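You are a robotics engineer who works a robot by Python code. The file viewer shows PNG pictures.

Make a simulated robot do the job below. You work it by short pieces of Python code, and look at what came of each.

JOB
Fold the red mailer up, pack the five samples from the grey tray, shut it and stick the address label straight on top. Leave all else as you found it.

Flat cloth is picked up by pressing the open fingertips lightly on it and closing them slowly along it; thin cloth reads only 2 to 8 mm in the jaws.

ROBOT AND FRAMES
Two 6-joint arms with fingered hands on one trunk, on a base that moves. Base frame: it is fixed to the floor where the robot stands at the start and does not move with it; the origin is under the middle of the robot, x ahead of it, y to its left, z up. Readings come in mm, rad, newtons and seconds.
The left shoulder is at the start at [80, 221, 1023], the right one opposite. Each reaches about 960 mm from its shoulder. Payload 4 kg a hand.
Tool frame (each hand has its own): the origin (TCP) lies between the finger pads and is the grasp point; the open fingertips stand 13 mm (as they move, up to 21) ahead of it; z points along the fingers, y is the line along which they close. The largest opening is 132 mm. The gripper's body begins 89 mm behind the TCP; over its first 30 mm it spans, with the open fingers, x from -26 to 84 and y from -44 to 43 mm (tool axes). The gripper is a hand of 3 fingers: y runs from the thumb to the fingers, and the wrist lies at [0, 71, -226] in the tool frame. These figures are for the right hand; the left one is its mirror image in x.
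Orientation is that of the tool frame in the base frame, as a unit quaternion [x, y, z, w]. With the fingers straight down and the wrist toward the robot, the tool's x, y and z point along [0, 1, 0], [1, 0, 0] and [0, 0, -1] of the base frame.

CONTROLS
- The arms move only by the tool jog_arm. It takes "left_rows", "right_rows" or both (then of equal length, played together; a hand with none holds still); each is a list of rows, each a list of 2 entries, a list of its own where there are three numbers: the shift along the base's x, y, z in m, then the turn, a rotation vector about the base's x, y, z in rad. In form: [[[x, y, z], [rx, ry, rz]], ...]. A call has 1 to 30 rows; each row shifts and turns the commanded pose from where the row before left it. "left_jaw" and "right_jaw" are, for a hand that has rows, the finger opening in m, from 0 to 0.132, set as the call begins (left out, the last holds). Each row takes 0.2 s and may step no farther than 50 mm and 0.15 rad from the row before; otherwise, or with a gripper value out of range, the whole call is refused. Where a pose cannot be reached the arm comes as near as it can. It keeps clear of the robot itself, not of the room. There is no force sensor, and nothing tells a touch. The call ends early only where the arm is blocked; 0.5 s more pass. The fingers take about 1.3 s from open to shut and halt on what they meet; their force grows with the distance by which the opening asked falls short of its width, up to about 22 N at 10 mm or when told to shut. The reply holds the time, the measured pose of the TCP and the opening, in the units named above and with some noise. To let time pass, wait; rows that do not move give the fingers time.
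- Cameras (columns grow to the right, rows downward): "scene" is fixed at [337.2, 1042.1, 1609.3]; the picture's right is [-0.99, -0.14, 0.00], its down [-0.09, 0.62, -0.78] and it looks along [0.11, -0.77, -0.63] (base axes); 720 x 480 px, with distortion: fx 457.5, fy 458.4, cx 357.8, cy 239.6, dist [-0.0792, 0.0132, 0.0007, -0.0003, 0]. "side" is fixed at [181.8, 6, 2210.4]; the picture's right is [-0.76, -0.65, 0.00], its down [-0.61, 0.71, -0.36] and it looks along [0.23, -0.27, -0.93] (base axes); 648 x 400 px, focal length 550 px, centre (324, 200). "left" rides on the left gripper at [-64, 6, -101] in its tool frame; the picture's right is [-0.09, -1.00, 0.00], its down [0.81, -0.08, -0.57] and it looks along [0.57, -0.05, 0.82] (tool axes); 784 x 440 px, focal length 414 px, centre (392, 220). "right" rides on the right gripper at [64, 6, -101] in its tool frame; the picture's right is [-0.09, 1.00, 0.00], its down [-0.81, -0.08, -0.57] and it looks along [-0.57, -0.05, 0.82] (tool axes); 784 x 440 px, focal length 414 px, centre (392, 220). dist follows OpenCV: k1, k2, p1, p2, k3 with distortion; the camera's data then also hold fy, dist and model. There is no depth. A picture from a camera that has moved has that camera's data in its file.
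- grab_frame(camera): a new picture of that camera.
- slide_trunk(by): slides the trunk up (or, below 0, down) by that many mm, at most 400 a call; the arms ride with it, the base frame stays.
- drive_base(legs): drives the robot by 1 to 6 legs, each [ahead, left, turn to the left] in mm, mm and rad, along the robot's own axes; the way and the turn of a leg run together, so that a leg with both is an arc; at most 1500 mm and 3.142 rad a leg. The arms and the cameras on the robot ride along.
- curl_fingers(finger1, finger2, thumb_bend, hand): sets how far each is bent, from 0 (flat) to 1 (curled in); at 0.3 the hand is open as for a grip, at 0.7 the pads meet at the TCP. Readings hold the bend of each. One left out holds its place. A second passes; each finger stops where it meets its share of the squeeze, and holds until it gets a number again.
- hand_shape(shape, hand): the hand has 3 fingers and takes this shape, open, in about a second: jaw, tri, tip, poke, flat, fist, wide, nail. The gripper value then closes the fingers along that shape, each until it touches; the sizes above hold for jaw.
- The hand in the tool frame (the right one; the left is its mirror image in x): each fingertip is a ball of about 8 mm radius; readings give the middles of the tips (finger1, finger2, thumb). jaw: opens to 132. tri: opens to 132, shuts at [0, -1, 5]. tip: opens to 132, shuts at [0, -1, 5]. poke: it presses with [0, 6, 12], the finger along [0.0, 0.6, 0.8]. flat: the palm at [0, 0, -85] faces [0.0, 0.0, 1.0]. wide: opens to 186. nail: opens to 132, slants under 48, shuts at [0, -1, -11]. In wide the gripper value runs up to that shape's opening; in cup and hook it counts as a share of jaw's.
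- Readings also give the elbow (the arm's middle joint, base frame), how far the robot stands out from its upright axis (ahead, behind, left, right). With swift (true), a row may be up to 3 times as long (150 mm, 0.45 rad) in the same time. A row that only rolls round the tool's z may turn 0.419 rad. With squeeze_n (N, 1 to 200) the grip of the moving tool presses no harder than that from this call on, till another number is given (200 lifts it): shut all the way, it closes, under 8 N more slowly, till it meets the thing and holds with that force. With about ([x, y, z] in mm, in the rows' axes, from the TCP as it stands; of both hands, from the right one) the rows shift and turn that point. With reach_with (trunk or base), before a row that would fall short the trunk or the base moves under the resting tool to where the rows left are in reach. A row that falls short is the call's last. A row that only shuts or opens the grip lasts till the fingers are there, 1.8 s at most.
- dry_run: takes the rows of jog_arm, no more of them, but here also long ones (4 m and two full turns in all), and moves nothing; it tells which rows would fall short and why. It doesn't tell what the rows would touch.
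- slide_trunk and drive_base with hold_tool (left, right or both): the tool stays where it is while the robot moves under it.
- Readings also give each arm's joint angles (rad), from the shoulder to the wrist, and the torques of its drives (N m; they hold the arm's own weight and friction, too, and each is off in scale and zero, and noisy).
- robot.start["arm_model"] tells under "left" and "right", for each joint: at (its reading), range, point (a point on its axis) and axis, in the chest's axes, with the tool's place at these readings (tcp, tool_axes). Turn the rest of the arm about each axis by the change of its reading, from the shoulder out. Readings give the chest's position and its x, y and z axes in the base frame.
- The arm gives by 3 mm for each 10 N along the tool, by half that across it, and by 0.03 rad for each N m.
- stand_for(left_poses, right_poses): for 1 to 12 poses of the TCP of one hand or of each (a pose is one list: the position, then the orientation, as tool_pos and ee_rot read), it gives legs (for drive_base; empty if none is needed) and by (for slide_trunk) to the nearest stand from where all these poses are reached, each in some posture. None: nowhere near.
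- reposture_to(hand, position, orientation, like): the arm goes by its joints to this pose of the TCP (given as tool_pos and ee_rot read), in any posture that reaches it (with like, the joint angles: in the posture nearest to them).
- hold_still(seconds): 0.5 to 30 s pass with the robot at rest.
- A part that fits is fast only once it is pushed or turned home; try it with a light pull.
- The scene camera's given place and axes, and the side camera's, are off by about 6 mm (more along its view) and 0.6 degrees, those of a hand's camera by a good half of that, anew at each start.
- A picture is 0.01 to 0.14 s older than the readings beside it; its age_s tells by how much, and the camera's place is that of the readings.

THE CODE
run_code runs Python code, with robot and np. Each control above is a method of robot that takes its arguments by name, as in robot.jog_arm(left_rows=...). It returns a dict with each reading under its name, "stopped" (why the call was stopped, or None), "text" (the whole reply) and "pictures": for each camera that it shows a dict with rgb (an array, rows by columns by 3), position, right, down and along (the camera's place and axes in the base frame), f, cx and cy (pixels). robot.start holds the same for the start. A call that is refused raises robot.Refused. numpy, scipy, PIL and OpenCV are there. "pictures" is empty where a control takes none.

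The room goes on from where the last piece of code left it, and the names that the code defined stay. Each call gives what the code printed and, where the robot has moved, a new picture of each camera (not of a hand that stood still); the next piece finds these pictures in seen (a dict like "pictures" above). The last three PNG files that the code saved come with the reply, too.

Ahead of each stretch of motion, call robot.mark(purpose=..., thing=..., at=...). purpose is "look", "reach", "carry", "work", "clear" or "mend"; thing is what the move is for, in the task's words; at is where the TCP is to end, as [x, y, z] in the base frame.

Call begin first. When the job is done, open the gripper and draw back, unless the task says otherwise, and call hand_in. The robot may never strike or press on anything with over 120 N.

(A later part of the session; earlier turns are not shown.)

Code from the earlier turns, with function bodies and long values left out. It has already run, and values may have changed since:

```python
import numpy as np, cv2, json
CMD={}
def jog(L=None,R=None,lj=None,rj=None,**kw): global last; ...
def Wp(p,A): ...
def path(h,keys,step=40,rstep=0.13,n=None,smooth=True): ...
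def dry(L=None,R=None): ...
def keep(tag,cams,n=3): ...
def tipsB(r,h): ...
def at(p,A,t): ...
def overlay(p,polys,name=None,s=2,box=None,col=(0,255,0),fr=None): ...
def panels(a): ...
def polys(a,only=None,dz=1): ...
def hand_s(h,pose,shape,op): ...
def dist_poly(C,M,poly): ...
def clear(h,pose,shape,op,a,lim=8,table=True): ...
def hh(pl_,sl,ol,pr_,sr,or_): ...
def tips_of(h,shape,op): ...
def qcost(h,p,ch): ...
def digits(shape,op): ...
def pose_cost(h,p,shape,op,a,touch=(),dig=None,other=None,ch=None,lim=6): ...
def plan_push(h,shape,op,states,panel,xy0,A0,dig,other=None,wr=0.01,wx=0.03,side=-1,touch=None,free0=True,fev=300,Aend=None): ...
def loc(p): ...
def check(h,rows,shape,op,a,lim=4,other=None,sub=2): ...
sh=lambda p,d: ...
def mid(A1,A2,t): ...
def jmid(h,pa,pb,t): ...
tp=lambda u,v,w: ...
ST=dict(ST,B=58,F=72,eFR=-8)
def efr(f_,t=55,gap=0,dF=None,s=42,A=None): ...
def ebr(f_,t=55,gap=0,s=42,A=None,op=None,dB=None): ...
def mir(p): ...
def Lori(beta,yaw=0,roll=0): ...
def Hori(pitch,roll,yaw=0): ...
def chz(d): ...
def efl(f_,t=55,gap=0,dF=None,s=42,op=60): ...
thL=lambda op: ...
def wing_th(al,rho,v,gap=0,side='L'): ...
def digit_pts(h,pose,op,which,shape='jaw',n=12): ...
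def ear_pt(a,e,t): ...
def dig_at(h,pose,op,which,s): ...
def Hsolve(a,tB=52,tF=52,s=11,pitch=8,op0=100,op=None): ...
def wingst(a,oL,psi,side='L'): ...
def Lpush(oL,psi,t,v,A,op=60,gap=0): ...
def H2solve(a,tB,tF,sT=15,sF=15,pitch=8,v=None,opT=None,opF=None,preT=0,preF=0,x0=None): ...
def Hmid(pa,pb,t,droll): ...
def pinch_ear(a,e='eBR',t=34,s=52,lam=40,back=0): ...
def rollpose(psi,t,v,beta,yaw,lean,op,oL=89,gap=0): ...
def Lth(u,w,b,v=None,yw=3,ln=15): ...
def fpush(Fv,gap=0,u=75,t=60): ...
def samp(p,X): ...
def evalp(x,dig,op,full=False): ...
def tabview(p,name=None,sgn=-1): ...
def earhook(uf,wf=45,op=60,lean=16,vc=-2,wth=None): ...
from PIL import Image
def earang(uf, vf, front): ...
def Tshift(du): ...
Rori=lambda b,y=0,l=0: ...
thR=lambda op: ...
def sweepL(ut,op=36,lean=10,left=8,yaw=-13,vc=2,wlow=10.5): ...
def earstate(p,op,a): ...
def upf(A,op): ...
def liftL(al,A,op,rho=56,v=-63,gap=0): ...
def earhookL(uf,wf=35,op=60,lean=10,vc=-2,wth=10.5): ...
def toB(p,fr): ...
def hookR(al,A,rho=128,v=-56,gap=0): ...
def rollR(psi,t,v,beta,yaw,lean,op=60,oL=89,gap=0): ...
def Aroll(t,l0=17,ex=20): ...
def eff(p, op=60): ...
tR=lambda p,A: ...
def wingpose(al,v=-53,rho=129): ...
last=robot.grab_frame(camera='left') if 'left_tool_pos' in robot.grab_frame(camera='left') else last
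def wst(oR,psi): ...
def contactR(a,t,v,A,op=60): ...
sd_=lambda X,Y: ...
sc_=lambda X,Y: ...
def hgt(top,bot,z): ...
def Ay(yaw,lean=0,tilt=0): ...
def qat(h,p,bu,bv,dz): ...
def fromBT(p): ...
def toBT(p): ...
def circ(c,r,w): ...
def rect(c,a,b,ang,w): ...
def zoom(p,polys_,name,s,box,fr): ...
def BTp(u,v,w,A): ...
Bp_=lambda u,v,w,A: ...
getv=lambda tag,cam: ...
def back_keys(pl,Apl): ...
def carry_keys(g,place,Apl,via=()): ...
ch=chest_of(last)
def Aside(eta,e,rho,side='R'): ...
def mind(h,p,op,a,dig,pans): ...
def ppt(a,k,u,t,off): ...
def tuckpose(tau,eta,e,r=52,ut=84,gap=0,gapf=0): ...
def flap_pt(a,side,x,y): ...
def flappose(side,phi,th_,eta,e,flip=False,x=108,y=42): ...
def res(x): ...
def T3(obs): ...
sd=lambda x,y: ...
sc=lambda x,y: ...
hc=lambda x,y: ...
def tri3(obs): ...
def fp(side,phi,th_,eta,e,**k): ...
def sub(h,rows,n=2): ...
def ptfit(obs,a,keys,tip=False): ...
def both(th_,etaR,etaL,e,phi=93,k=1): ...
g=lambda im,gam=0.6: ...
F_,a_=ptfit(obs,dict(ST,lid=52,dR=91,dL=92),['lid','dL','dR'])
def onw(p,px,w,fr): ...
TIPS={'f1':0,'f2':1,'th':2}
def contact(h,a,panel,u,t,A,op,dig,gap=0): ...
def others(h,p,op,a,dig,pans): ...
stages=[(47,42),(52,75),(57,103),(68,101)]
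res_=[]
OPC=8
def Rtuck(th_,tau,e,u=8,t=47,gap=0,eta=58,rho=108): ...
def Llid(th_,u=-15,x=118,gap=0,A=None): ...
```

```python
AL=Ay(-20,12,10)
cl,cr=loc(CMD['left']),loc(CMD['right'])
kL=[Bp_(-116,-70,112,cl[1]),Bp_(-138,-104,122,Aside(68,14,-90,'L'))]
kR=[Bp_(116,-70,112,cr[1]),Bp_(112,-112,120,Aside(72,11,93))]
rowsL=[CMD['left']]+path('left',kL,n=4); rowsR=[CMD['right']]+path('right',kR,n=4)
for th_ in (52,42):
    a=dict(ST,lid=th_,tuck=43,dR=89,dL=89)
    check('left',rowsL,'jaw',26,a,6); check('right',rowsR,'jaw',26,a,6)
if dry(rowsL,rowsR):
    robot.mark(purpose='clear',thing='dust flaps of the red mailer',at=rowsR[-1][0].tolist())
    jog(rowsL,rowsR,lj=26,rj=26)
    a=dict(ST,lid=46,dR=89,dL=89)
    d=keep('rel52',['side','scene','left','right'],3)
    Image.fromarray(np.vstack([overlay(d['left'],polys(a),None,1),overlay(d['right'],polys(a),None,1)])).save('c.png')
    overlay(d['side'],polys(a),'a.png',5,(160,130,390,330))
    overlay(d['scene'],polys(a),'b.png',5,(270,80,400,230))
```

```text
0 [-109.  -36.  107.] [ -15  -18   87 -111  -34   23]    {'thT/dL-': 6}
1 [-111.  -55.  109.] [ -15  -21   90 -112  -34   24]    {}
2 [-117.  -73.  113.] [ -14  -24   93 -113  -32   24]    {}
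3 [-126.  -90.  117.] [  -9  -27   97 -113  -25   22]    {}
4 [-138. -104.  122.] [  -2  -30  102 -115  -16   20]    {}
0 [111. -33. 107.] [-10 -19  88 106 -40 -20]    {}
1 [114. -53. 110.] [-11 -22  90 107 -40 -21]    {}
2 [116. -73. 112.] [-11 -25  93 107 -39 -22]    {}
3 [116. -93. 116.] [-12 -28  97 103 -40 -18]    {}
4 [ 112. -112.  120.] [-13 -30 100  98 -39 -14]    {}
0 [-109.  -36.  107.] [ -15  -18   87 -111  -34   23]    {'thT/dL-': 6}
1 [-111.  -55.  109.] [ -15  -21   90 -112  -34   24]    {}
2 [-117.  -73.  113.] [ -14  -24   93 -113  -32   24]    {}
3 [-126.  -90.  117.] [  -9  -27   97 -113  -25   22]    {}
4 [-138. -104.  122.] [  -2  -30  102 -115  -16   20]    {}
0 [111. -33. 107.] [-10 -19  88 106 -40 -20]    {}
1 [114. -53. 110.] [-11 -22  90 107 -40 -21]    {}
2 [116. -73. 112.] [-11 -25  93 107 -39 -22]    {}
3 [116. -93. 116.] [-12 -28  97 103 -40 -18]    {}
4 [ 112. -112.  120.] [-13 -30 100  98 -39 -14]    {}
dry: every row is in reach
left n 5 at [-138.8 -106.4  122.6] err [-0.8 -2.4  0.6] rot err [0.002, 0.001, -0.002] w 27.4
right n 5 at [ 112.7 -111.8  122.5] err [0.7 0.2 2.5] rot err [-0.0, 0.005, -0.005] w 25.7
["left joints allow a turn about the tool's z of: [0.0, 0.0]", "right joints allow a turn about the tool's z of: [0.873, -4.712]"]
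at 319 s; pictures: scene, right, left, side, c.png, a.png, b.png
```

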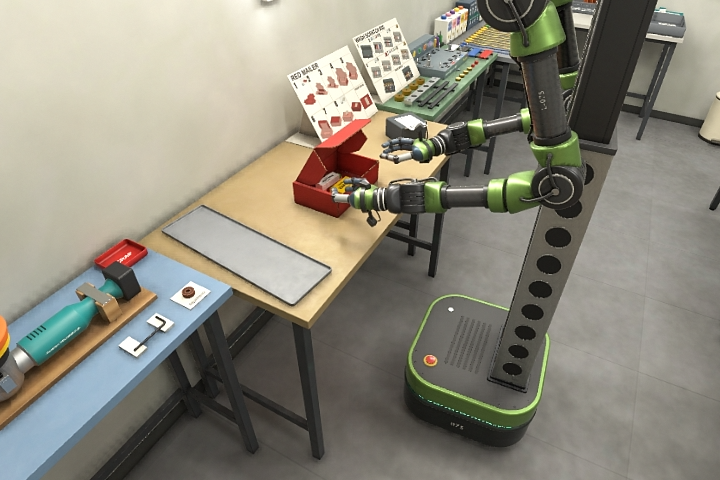

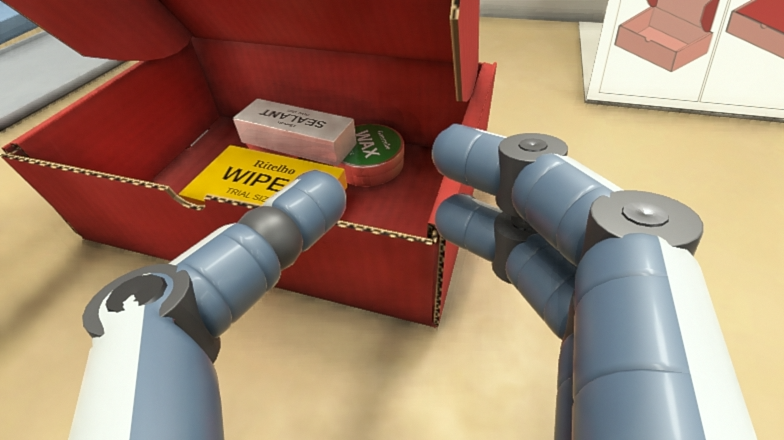

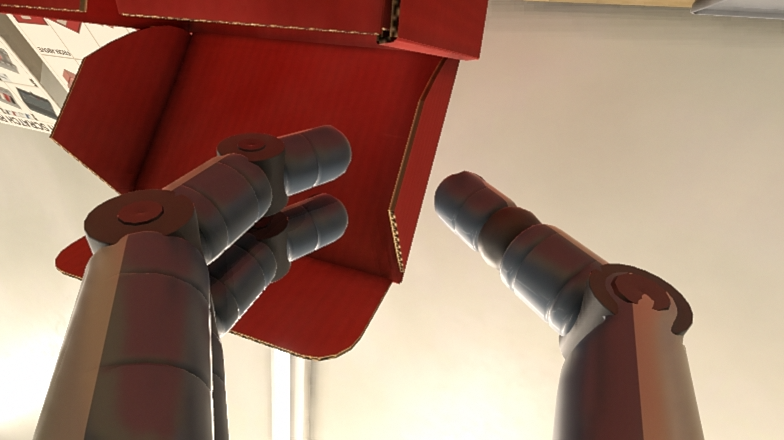

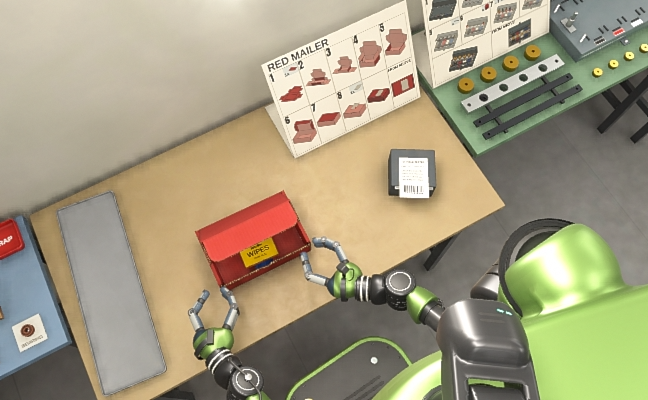

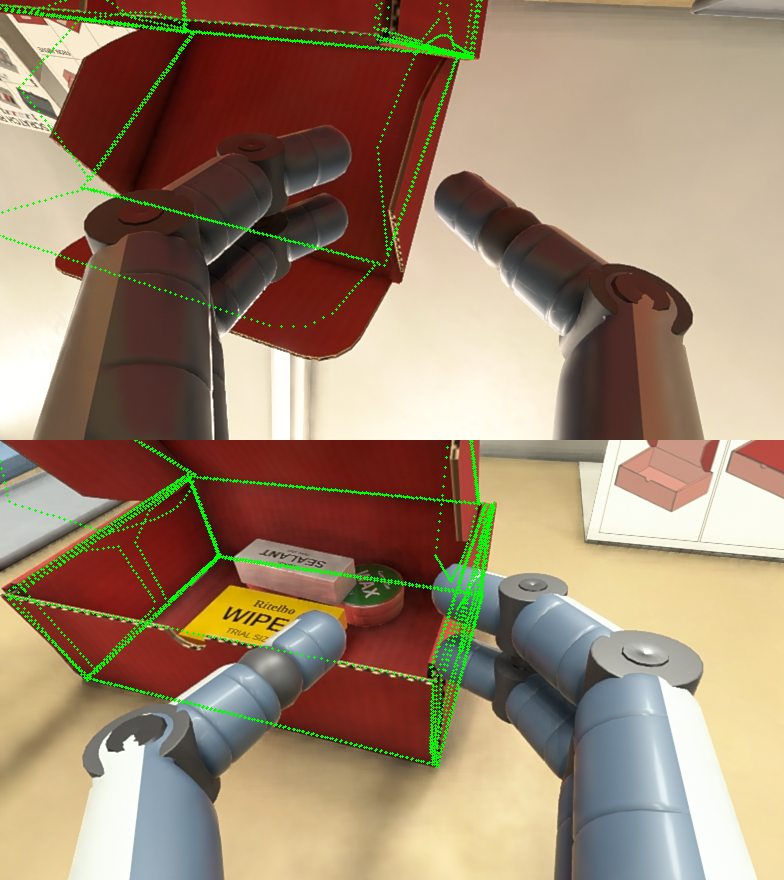

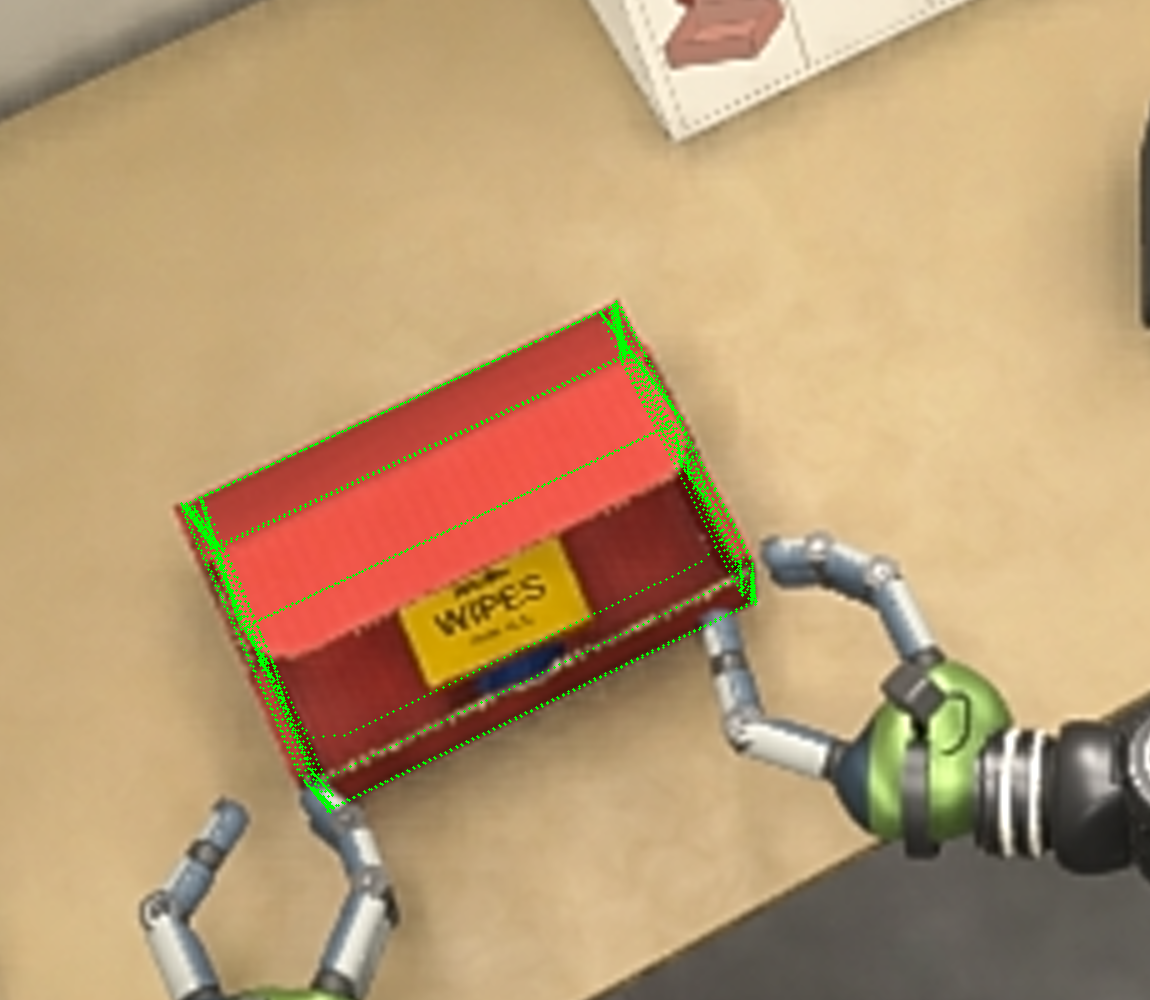

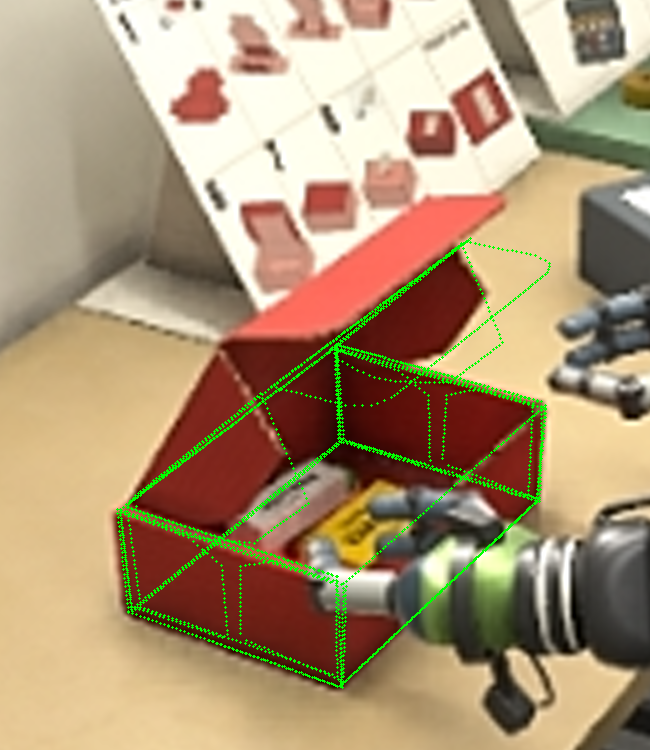

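```python
S,C,Lc,Rc=d['side'],d['scene'],d['left'],d['right']
obs=[(S,'BLt',sd(176,506)),(S,'BRt',sd(617,298)),(S,'FRb',sd(755,598)),
(C,'FLb',sc(342,686)),(C,'BLb',sc(125,612)),(C,'lidL',sc(219,339)),(C,'lidR',sc(427,197)),(C,'BLt',sc(114,511)),(C,'FRt',sc(545,403)),(C,'dRt',sc(484,298)),(C,'dRb',sc(450,351)),(C,'dLt',sc(284,455)),
(Lc,'lidL',(399,282)),(Lc,'dLt',(391,210)),(Lc,'dLb',(420,97)),(Lc,'dRt',(52,136)),(Lc,'dRb',(84,58)),(Lc,'BLt',(479,60)),(Lc,'tkL',(322,359)),
(Rc,'dRt',(455,9)),(Rc,'dRb',(459,100)),(Rc,'BRt',(495,64)),(Rc,'BLi',(219,116)),(Rc,'FRb',(438,326)),(Rc,'FLb',(82,238)),(Rc,'dLb',(83,57))]
F_,a_=ptfit(obs,dict(ST,lid=32,dR=86,dL=86),['lid','dL','dR','tuck'])
Image.fromarray(cv2.resize(g(Rc['rgb'][0:160,400:540]),None,fx=5,fy=5,interpolation=cv2.INTER_CUBIC)).save('a.png')
Image.fromarray(cv2.resize(g(Rc['rgb'][0:160,40:260]),None,fx=5,fy=5,interpolation=cv2.INTER_CUBIC)).save('b.png')
Image.fromarray(np.vstack([overlay(d['left'],polys(a_),None,1,fr=F_),overlay(d['right'],polys(a_),None,1,fr=F_)])).save('c.png')
```

```text
[-1.3 -0.1  0.1] {'lid': 32.1, 'dL': 87.2, 'dR': 86.4, 'tuck': 41.9}
[('siFRb', [0.3, 1.0]), ('scFLb', [-0.5, 1.1]), ('scdRt', [0.3, -1.3]), ('scdRb', [-0.9, -0.4]), ('letkL', [-2.2, 0.2]), ('ridRt', [-0.1, 1.9])]
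at 319 s; pictures: a.png, b.png, c.png
```

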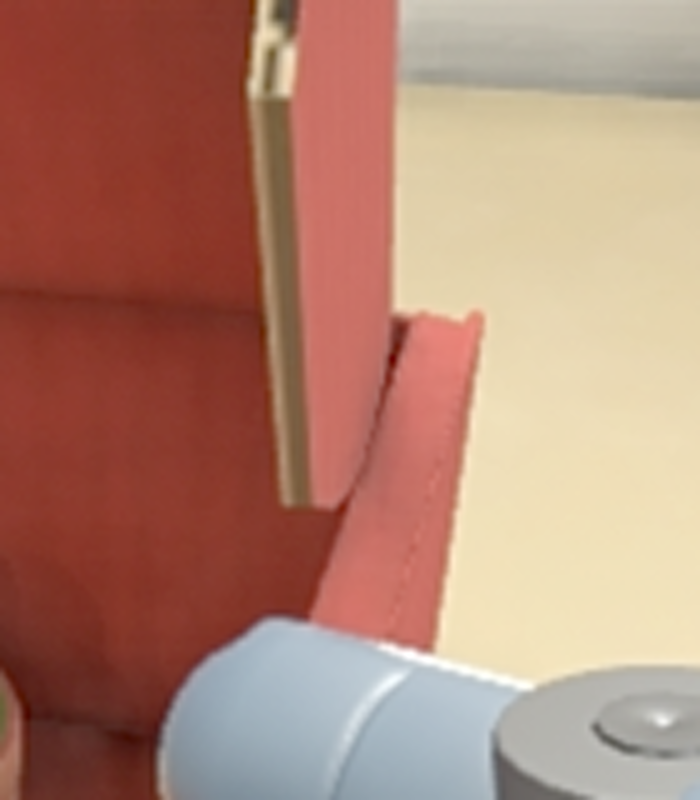

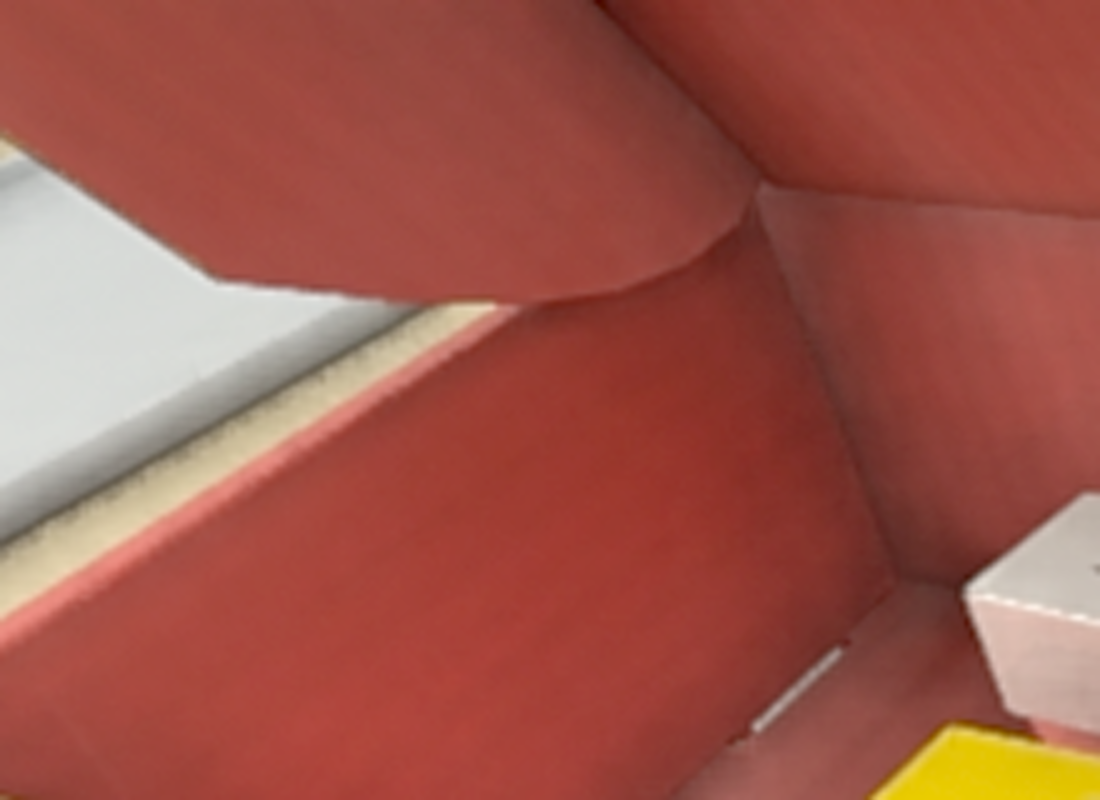

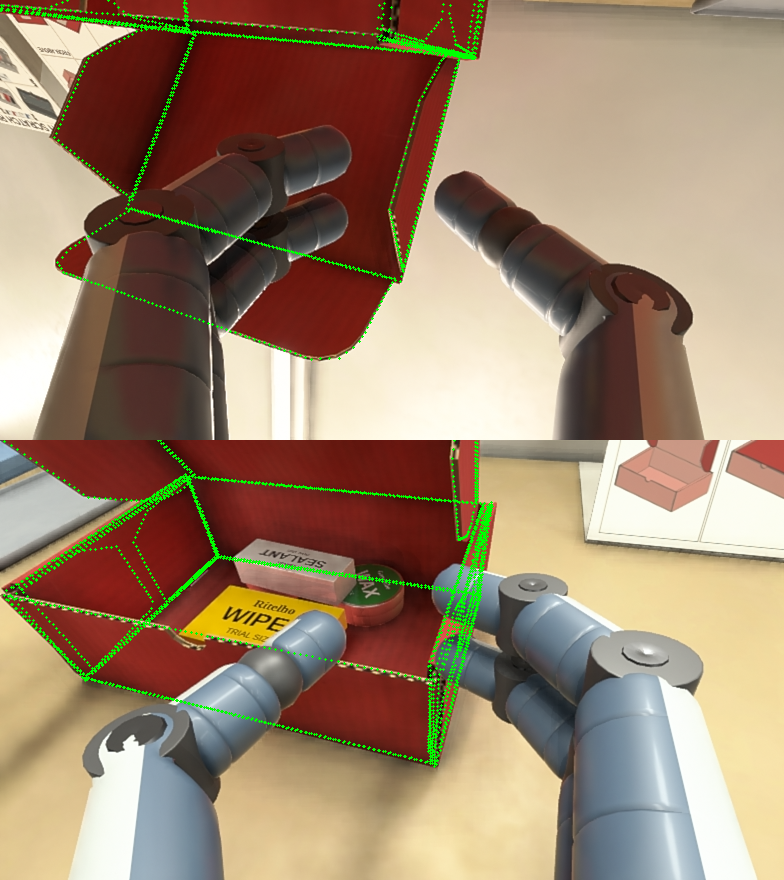

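```python
B=F_; ST.update(lid=32,dL=87,dR=86.5,tuck=42)
SG=[(32,42,44,56),(42,55,36,54.5),(47,70,29,53),(50,85,23,51),(53,102,18,49.5)]
for th_,tau,e,t in SG:
    a=dict(ST,lid=th_,tuck=tau); l=Llid(th_,A=AL); r=Rtuck(th_,tau,e,t=t)
    print(th_,l[0].round(),r[0].round(),qcost('left',l,ch)[1].round().astype(int),qcost('right',r,ch)[1].round().astype(int),hh(l,'jaw',OPC,r,'jaw',OPC),clear('left',l,'jaw',OPC,a,9),clear('right',r,'jaw',OPC,a,7))
a=dict(ST)
l0=Llid(32,A=AL,gap=5); r0=Rtuck(32,42,44,t=56,gap=5)
cl,cr=loc(CMD['left']),loc(CMD['right'])
kL=[Bp_(-160,-88,170,mid(cl[1],AL,0.25)),Bp_(-150,-30,232,mid(cl[1],AL,0.62)),Bp_(-90,28,238,mid(cl[1],AL,0.92)),(l0[0]+[-10,8,18],AL),l0]
kR=[Bp_(95,-122,175,mid(cr[1],r0[1],0.3)),Bp_(58,-108,238,mid(cr[1],r0[1],0.7)),(r0[0]+[8,-14,14],r0[1]),r0]
rowsL=path('left',kL,step=34,rstep=0.14); rowsR=path('right',kR,n=len(rowsL))
check('left',rowsL,'jaw',OPC,a,12); check('right',rowsR,'jaw',OPC,a,12)
print([hh(loc(l),'jaw',OPC,loc(r),'jaw',OPC)[0] for l,r in zip(rowsL,rowsR)])
```

```text
32 [-23.  42. 187.] [ -6. -59. 243.] [-22  20  92 -29 -97 -99] [-23  -3 121  39 -89  64] (18, 'wrist', 'cam') {'f1m/lid-': 5, 'f1d/lid-': 2, 'f1T/lid-': 1, 'f1m/tuck-': 9} {'f2d/tuck-': 5, 'f2T/tuck-': 1, 'thd/tuck-': 4, 'thT/tuck-': 0}
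42 [-23.  24. 176.] [ -5. -86. 205.] [-22  17  95 -29 -96 -98] [-26 -13 120  40 -73  53] (49, 'f1p', 'f1T') {'f1d/lid-': 3, 'f1T/lid-': 1} {'f2d/tuck-': 5, 'f2T/tuck-': 1, 'thT/tuck-': 6}
47 [-23.  16. 169.] [ -5. -93. 177.] [-22  15  96 -29 -96 -98] [-27 -17 116  44 -60  42] (53, 'f1m', 'f1T') {'f1d/lid-': 3, 'f1T/lid-': 1} {'f2d/tuck-': 4, 'f2T/tuck-': 1}
50 [-23.  12. 165.] [ -4. -91. 157.] [-23  15  96 -29 -96 -97] [-26 -19 110  51 -52  30] (51, 'f1m', 'f1T') {'f1d/lid-': 4, 'f1T/lid-': 1} {'f2d/tuck-': 4, 'f2T/tuck-': 1}
53 [-23.   7. 161.] [ -4. -84. 139.] [-23  14  96 -29 -96 -97] [-25 -18 104  59 -46  18] (44, 'f1d', 'f1T') {'f1d/lid-': 4, 'f1T/lid-': 1} {'f2d/tuck-': 3, 'f2T/tuck-': 1}
0 [-151.  -99.  144.] [  2 -30 111 -51 -13 -50]    {}
1 [-159.  -90.  167.] [  4 -28 118 -22 -26 -84]    {}
2 [-162.  -76.  189.] [  2 -24 124 -17 -41 -93]    {}
3 [-159.  -56.  213.] [  0 -16 126 -17 -58 -98]    {}
4 [-153.  -36.  230.] [  -3   -8  125  -18  -72 -102]    {}
5 [-139.  -14.  235.] [  -6    0  121  -21  -83 -105]    {}
6 [-118.    9.  237.] [ -10    8  114  -24  -91 -106]    {'f1d/tuck-': 11, 'f1T/tuck-': 9}
7 [-92.  27. 238.] [ -14   15  107  -26  -97 -107]    {}
8 [-64.  40. 230.] [ -17   19  101  -28  -99 -105]    {}
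9 [-39.  52. 214.] [ -20   22   94  -29  -98 -102]    {}
10 [-23.  46. 189.] [-21  21  91 -29 -96 -99]    {'f1m/lid-': 10, 'f1d/lid-': 7, 'f1T/lid-': 6}
0 [ 108. -116.  139.] [-13 -32 107  86 -41  -1]    {}
1 [ 101. -119.  158.] [-13 -33 113  74 -44  12]    {}
2 [  94. -122.  176.] [-14 -33 119  65 -48  23]    {}
3 [  87. -122.  194.] [-14 -31 123  57 -54  32]    {}
4 [  78. -118.  213.] [-15 -29 127  51 -60  41]    {}
5 [  67. -113.  229.] [-17 -25 130  46 -68  48]    {}
6 [  55. -106.  241.] [-18 -20 131  43 -75  54]    {}
7 [ 36. -97. 250.] [-20 -15 130  41 -81  59]    {}
8 [ 18. -85. 258.] [-22  -9 128  40 -86  63]    {}
9 [  2. -72. 262.] [-23  -4 125  39 -91  65]    {}
10 [ -6. -57. 248.] [-23  -2 121  39 -90  64]    {'f2T/tuck-': 6, 'f2d/tuck-': 10, 'thd/tuck-': 8, 'thT/tuck-': 5}
[200, 207, 208, 205, 195, 171, 141, 110, 74, 44, 19]
at 319 s; pictures: none, as the robot has not moved
```

```python
r0=Rtuck(32,42,40,t=56,gap=4,rho=98,u=12); l0=Llid(32,A=AL,gap=4,u=-14)
print(clear('right',r0,'jaw',OPC,a,12),hh(l0,'jaw',OPC,r0,'jaw',OPC))
kL=[Bp_(-162,-86,172,mid(cl[1],AL,0.25)),Bp_(-154,-22,232,mid(cl[1],AL,0.62)),Bp_(-92,36,236,mid(cl[1],AL,0.92)),(l0[0]+[-14,9,18],AL),l0]
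kR=[Bp_(95,-120,175,mid(cr[1],r0[1],0.3)),Bp_(58,-106,236,mid(cr[1],r0[1],0.7)),(r0[0]+[10,-14,11],r0[1]),r0]
rowsL=path('left',kL,step=34,rstep=0.14); rowsR=path('right',kR,n=len(rowsL))
print([min(list(clear('left',loc(p),'jaw',OPC,a,30).values())+[30]) for p in rowsL],[min(list(clear('right',loc(p),'jaw',OPC,a,30).values())+[30]) for p in rowsR])
print([hh(loc(l),'jaw',OPC,loc(r),'jaw',OPC)[0] for l,r in zip(rowsL,rowsR)])
if dry(rowsL,rowsR):
    robot.mark(purpose='reach',thing='lid and tuck flap of the red mailer',at=rowsR[-1][0].tolist())
    jog(rowsL,rowsR,lj=OPC,rj=OPC)
    print(tipsB(last,'left'),tipsB(last,'right'))
    d=keep('pretuck',['side','scene','left','right'],3)
    Image.fromarray(np.vstack([overlay(d['left'],polys(a),None,1),overlay(d['right'],polys(a),None,1)])).save('c.png')
    overlay(d['scene'],polys(a),'b.png',5,(270,80,400,230))
    rL1=rR1=last
```

```text
{'f2d/tuck-': 8, 'f2T/tuck-': 5, 'thd/tuck-': 11, 'thT/tuck-': 9} (21, 'wrist', 'cam')
[30, 30, 30, 26, 24, 18, 11, 21, 26, 24, 5] [30, 30, 30, 30, 27, 22, 21, 16, 12, 12, 5]
[200, 208, 210, 207, 199, 181, 151, 122, 87, 52, 21]
dry: left hand would fall short: row 11 (row 11: the arm would meet the other arm; short by 4.0 mm and 0.0 rad; another posture of the arm reaches the last pose; with reach_with the robot looks for a place from which the rows are in reach)
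left fingertips at the last pose, as now bent (base frame): [[617.0, -192.0, 986.0], [634.0, -208.0, 991.0], [655.0, -170.0, 982.0]]
right fingertips at the last pose, as now bent (base frame): [[558.0, -183.0, 1057.0], [542.0, -189.0, 1039.0], [538.0, -145.0, 1044.0]]
at 319 s; pictures: scene, side
```

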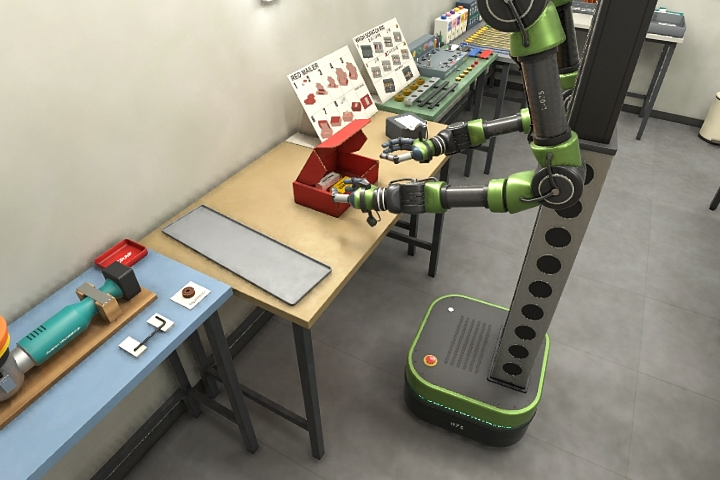

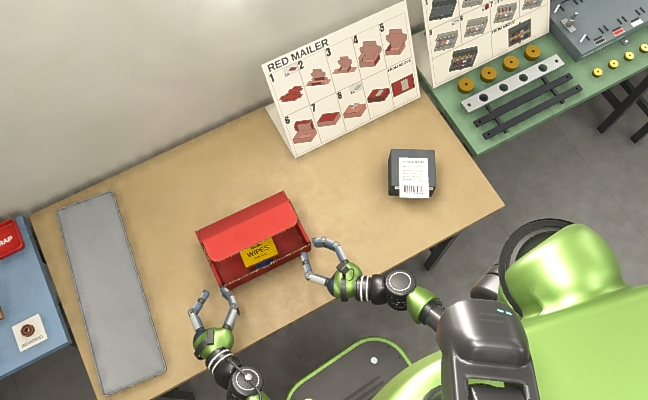

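```python
AL0=Ay(-18,9,19)
r0=Rtuck(32,42,38,t=56,gap=4,rho=98,u=14,eta=55); l0=Llid(32,A=AL0,gap=4,u=-14)
print(clear('right',r0,'jaw',OPC,a,12),clear('left',l0,'jaw',OPC,a,12),hh(l0,'jaw',OPC,r0,'jaw',OPC),qcost('left',l0,ch))
kL=[Bp_(-162,-86,172,mid(cl[1],AL0,0.25)),Bp_(-157,-20,232,mid(cl[1],AL0,0.62)),Bp_(-94,40,234,mid(cl[1],AL0,0.92)),(l0[0]+[-14,10,17],AL0),l0]
kR=[Bp_(95,-120,175,mid(cr[1],r0[1],0.3)),Bp_(58,-106,236,mid(cr[1],r0[1],0.7)),(r0[0]+[10,-14,11],r0[1]),r0]
rowsL=path('left',kL,step=34,rstep=0.14); rowsR=path('right',kR,n=len(rowsL))
cL=[min(list(clear('left',loc(p),'jaw',OPC,a,30).values())+[30]) for p in rowsL]; print(cL,[min(list(clear('right',loc(p),'jaw',OPC,a,30).values())+[30]) for p in rowsR])
print([hh(loc(l),'jaw',OPC,loc(r),'jaw',OPC)[0] for l,r in zip(rowsL,rowsR)])
if min(cL)>=4 and dry(rowsL,rowsR):
    robot.mark(purpose='reach',thing='lid and tuck flap of the red mailer',at=rowsR[-1][0].tolist())
    jog(rowsL,rowsR,lj=OPC,rj=OPC)
    print(tipsB(last,'left'),tipsB(last,'right'))
    d=keep('pretuck',['side','scene','left','right'],3)
    Image.fromarray(np.vstack([overlay(d['left'],polys(a),None,1),overlay(d['right'],polys(a),None,1)])).save('c.png')
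    overlay(d['scene'],polys(a),'b.png',5,(270,80,400,230))
    rL1=rR1=last
```

```text
{'f2d/tuck-': 8, 'f2T/tuck-': 5, 'thd/tuck-': 11, 'thT/tuck-': 9} {'f1d/lid-': 7, 'f1T/lid-': 5} (48, 'f1p', 'f1T') (0, array([ -17.65,   22.85,   88.33,  -20.05,  -99.21, -100.26]))
[30, 30, 30, 29, 29, 24, 12, 23, 29, 25, 5] [30, 30, 30, 30, 28, 23, 22, 15, 11, 12, 5]
[201, 209, 211, 210, 204, 189, 167, 141, 109, 80, 48]
dry: every row is in reach
left n 11 at [-22.6  44.5 185.6] err [ 0.2 -1.  -0.7] rot err [-0.001, -0.002, -0.004] w 9.5
right n 11 at [  1.  -56.8 249.3] err [-0.2  0.1  0.4] rot err [0.001, 0.002, 0.0] w 8.1
["left joints allow a turn about the tool's z of: [1.222, -0.524]", "right joints allow a turn about the tool's z of: [1.396, -4.363]"]
[[-13.3  29.7 182.8]
 [ -6.   52.2 186.9]
 [-32.5  49.2 178. ]] [[  3.1 -40.4 257.2]
 [ 12.8 -50.6 237.5]
 [-10.7 -62.9 245.6]]
at 322 s; pictures: scene, right, left, side, c.png, b.png
```

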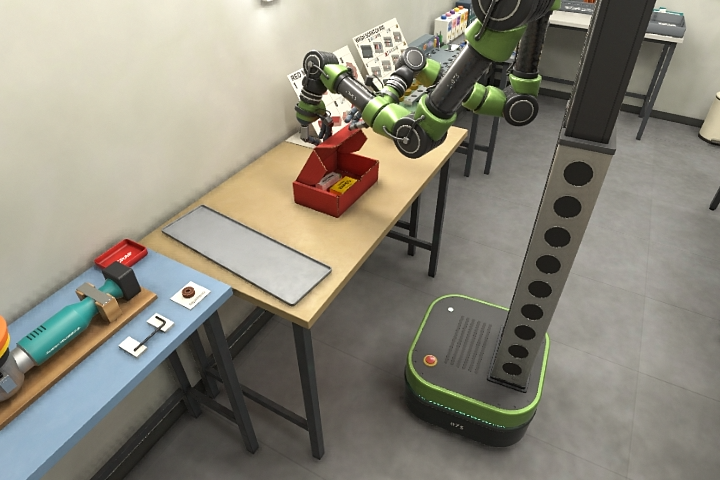

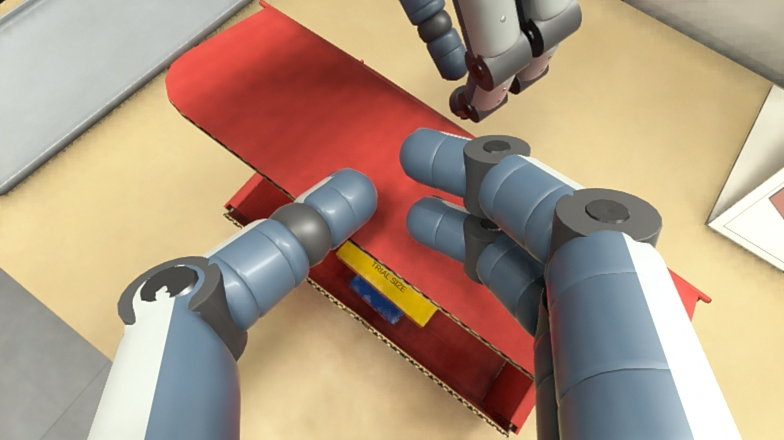

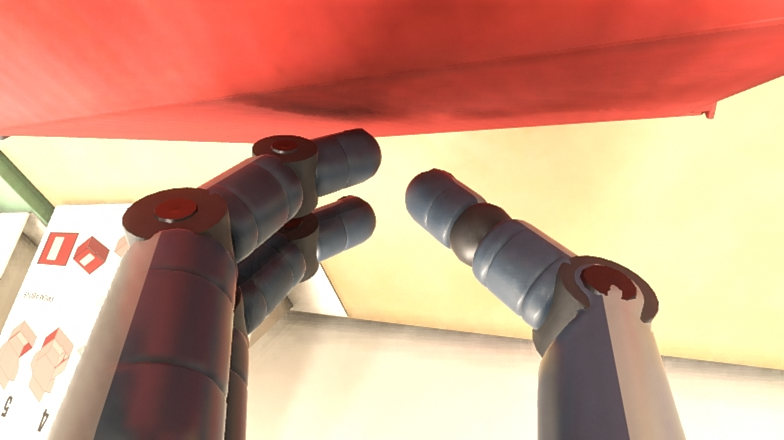

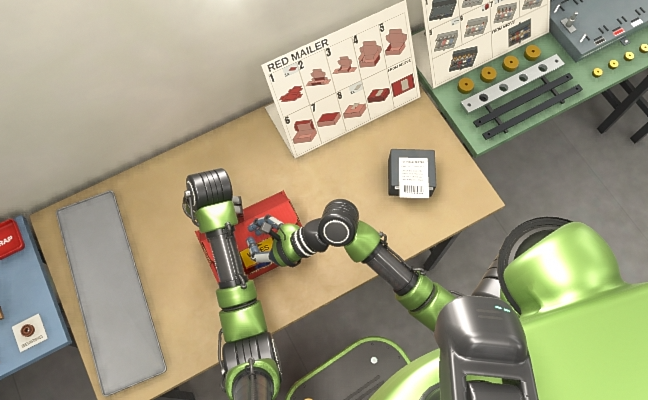

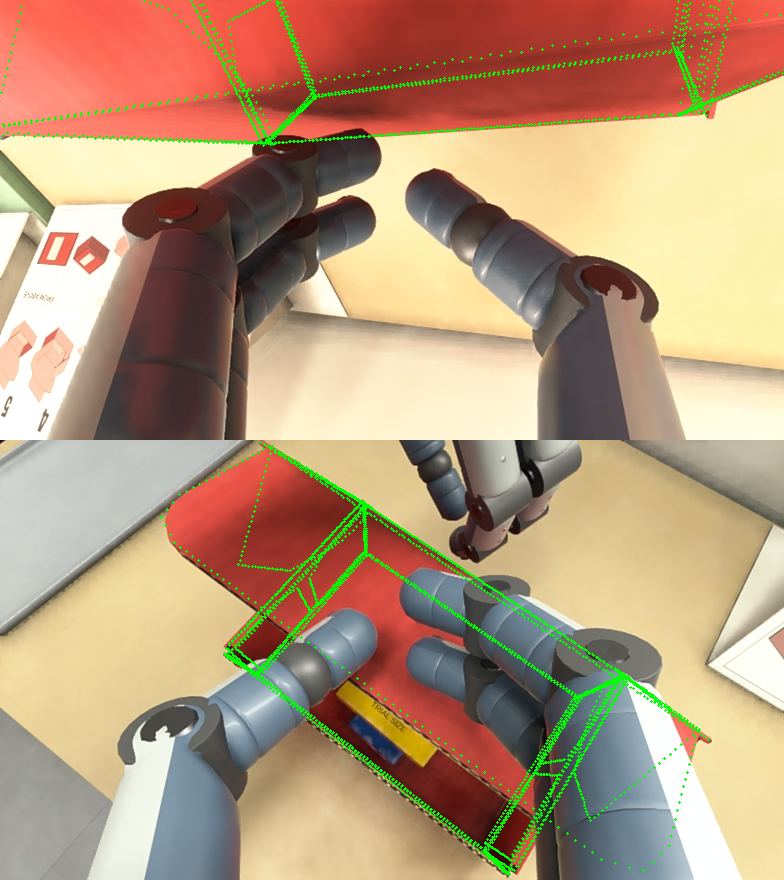

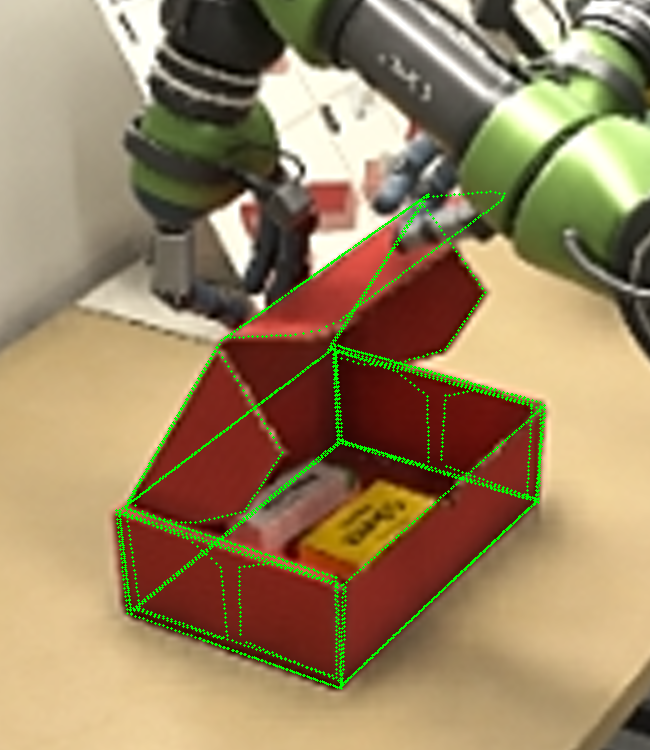

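```python
SG=[(34,43,37,56,99,55,0),(39,51,34,55,102,56,.15),(44,61,31,54,105,57,.35),(47,71,28,53,107,58,.55),(49.5,82,24.5,52,108,58,.75),(51.5,92,21,51,108,58,.9),(53.5,102,18,50,108,58,1)]
rowsL=[];rowsR=[]
for th_,tau,e,t,rho,eta,s_ in SG:
    a=dict(ST,lid=th_,tuck=tau); l=Llid(th_,A=mid(AL0,AL,s_*0.7),u=-14,x=118+1*s_,gap=0); r=Rtuck(th_,tau,e,t=t,rho=rho,eta=eta,u=14-3*s_)
    rowsL.append(Wp(*l)); rowsR.append(Wp(*r)); print(th_,l[0].round(),r[0].round(),hh(l,'jaw',OPC,r,'jaw',OPC),others('right',r,OPC,a,'f2',['tuck','lid']))
AL1=mid(AL0,AL,0.7)
if dry(rowsL,rowsR):
    robot.mark(purpose='work',thing='tuck flap of the red mailer',at=rowsR[-1][0].tolist())
    jog(rowsL,rowsR)
    print(tipsB(last,'left'),tipsB(last,'right'))
    d=keep('tuck102',['side','scene','left','right'],3)
    Image.fromarray(np.vstack([overlay(d['left'],polys(a),None,1),overlay(d['right'],polys(a),None,1)])).save('c.png')
    overlay(d['scene'],polys(a),'b.png',5,(270,80,400,230)); overlay(d['side'],polys(a),'a.png',5,(160,130,390,330))
```

```text
34 [-23.  38. 182.] [  1. -64. 239.] (48, 'f1p', 'f1T') (np.float64(3.835763826441322), 'thT')
39 [-23.  29. 177.] [  1. -79. 219.] (53, 'f1p', 'f1T') (np.float64(5.723579458774237), 'thT')
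44 [-23.  21. 172.] [  0. -90. 195.] (56, 'f1m', 'f1T') (np.float64(7.944052349039589), 'thT')
47 [-23.  16. 168.] [ -0. -93. 177.] (56, 'f1m', 'f1T') (np.float64(9.827013915192326), 'thT')
49.5 [-23.  12. 165.] [ -1. -92. 160.] (53, 'f1m', 'f1T') (np.float64(11.930110016161512), 'thT')
51.5 [-22.   9. 163.] [ -1. -89. 148.] (50, 'f1d', 'f1T') (np.float64(10.422898437824253), 'f1T')
53.5 [-22.   6. 160.] [ -1. -85. 137.] (45, 'f1d', 'f1T') (np.float64(7.3149525915039515), 'f1T')
dry: every row is in reach
left n 7 at [-23.8   5.3 160. ] err [-1.3 -0.7  0.1] rot err [0.002, 0.001, 0.003] w 9.6
right n 7 at [ -0.6 -84.6 137.5] err [ 0.2 -0.1  0.2] rot err [-0.0, -0.0, -0.002] w 7.7
["left joints allow a turn about the tool's z of: [1.222, -0.524]", "right joints allow a turn about the tool's z of: [1.396, -4.363]"]
[[-14.8  -9.3 155.2]
 [ -7.1  12.9 160.3]
 [-34.3  10.5 153.7]] [[  1.6 -72.2 150.7]
 [  9.6 -77.3 128.4]
 [-12.4 -89.4 132.5]]
at 325 s; pictures: scene, right, left, side, c.png, b.png, a.png
```

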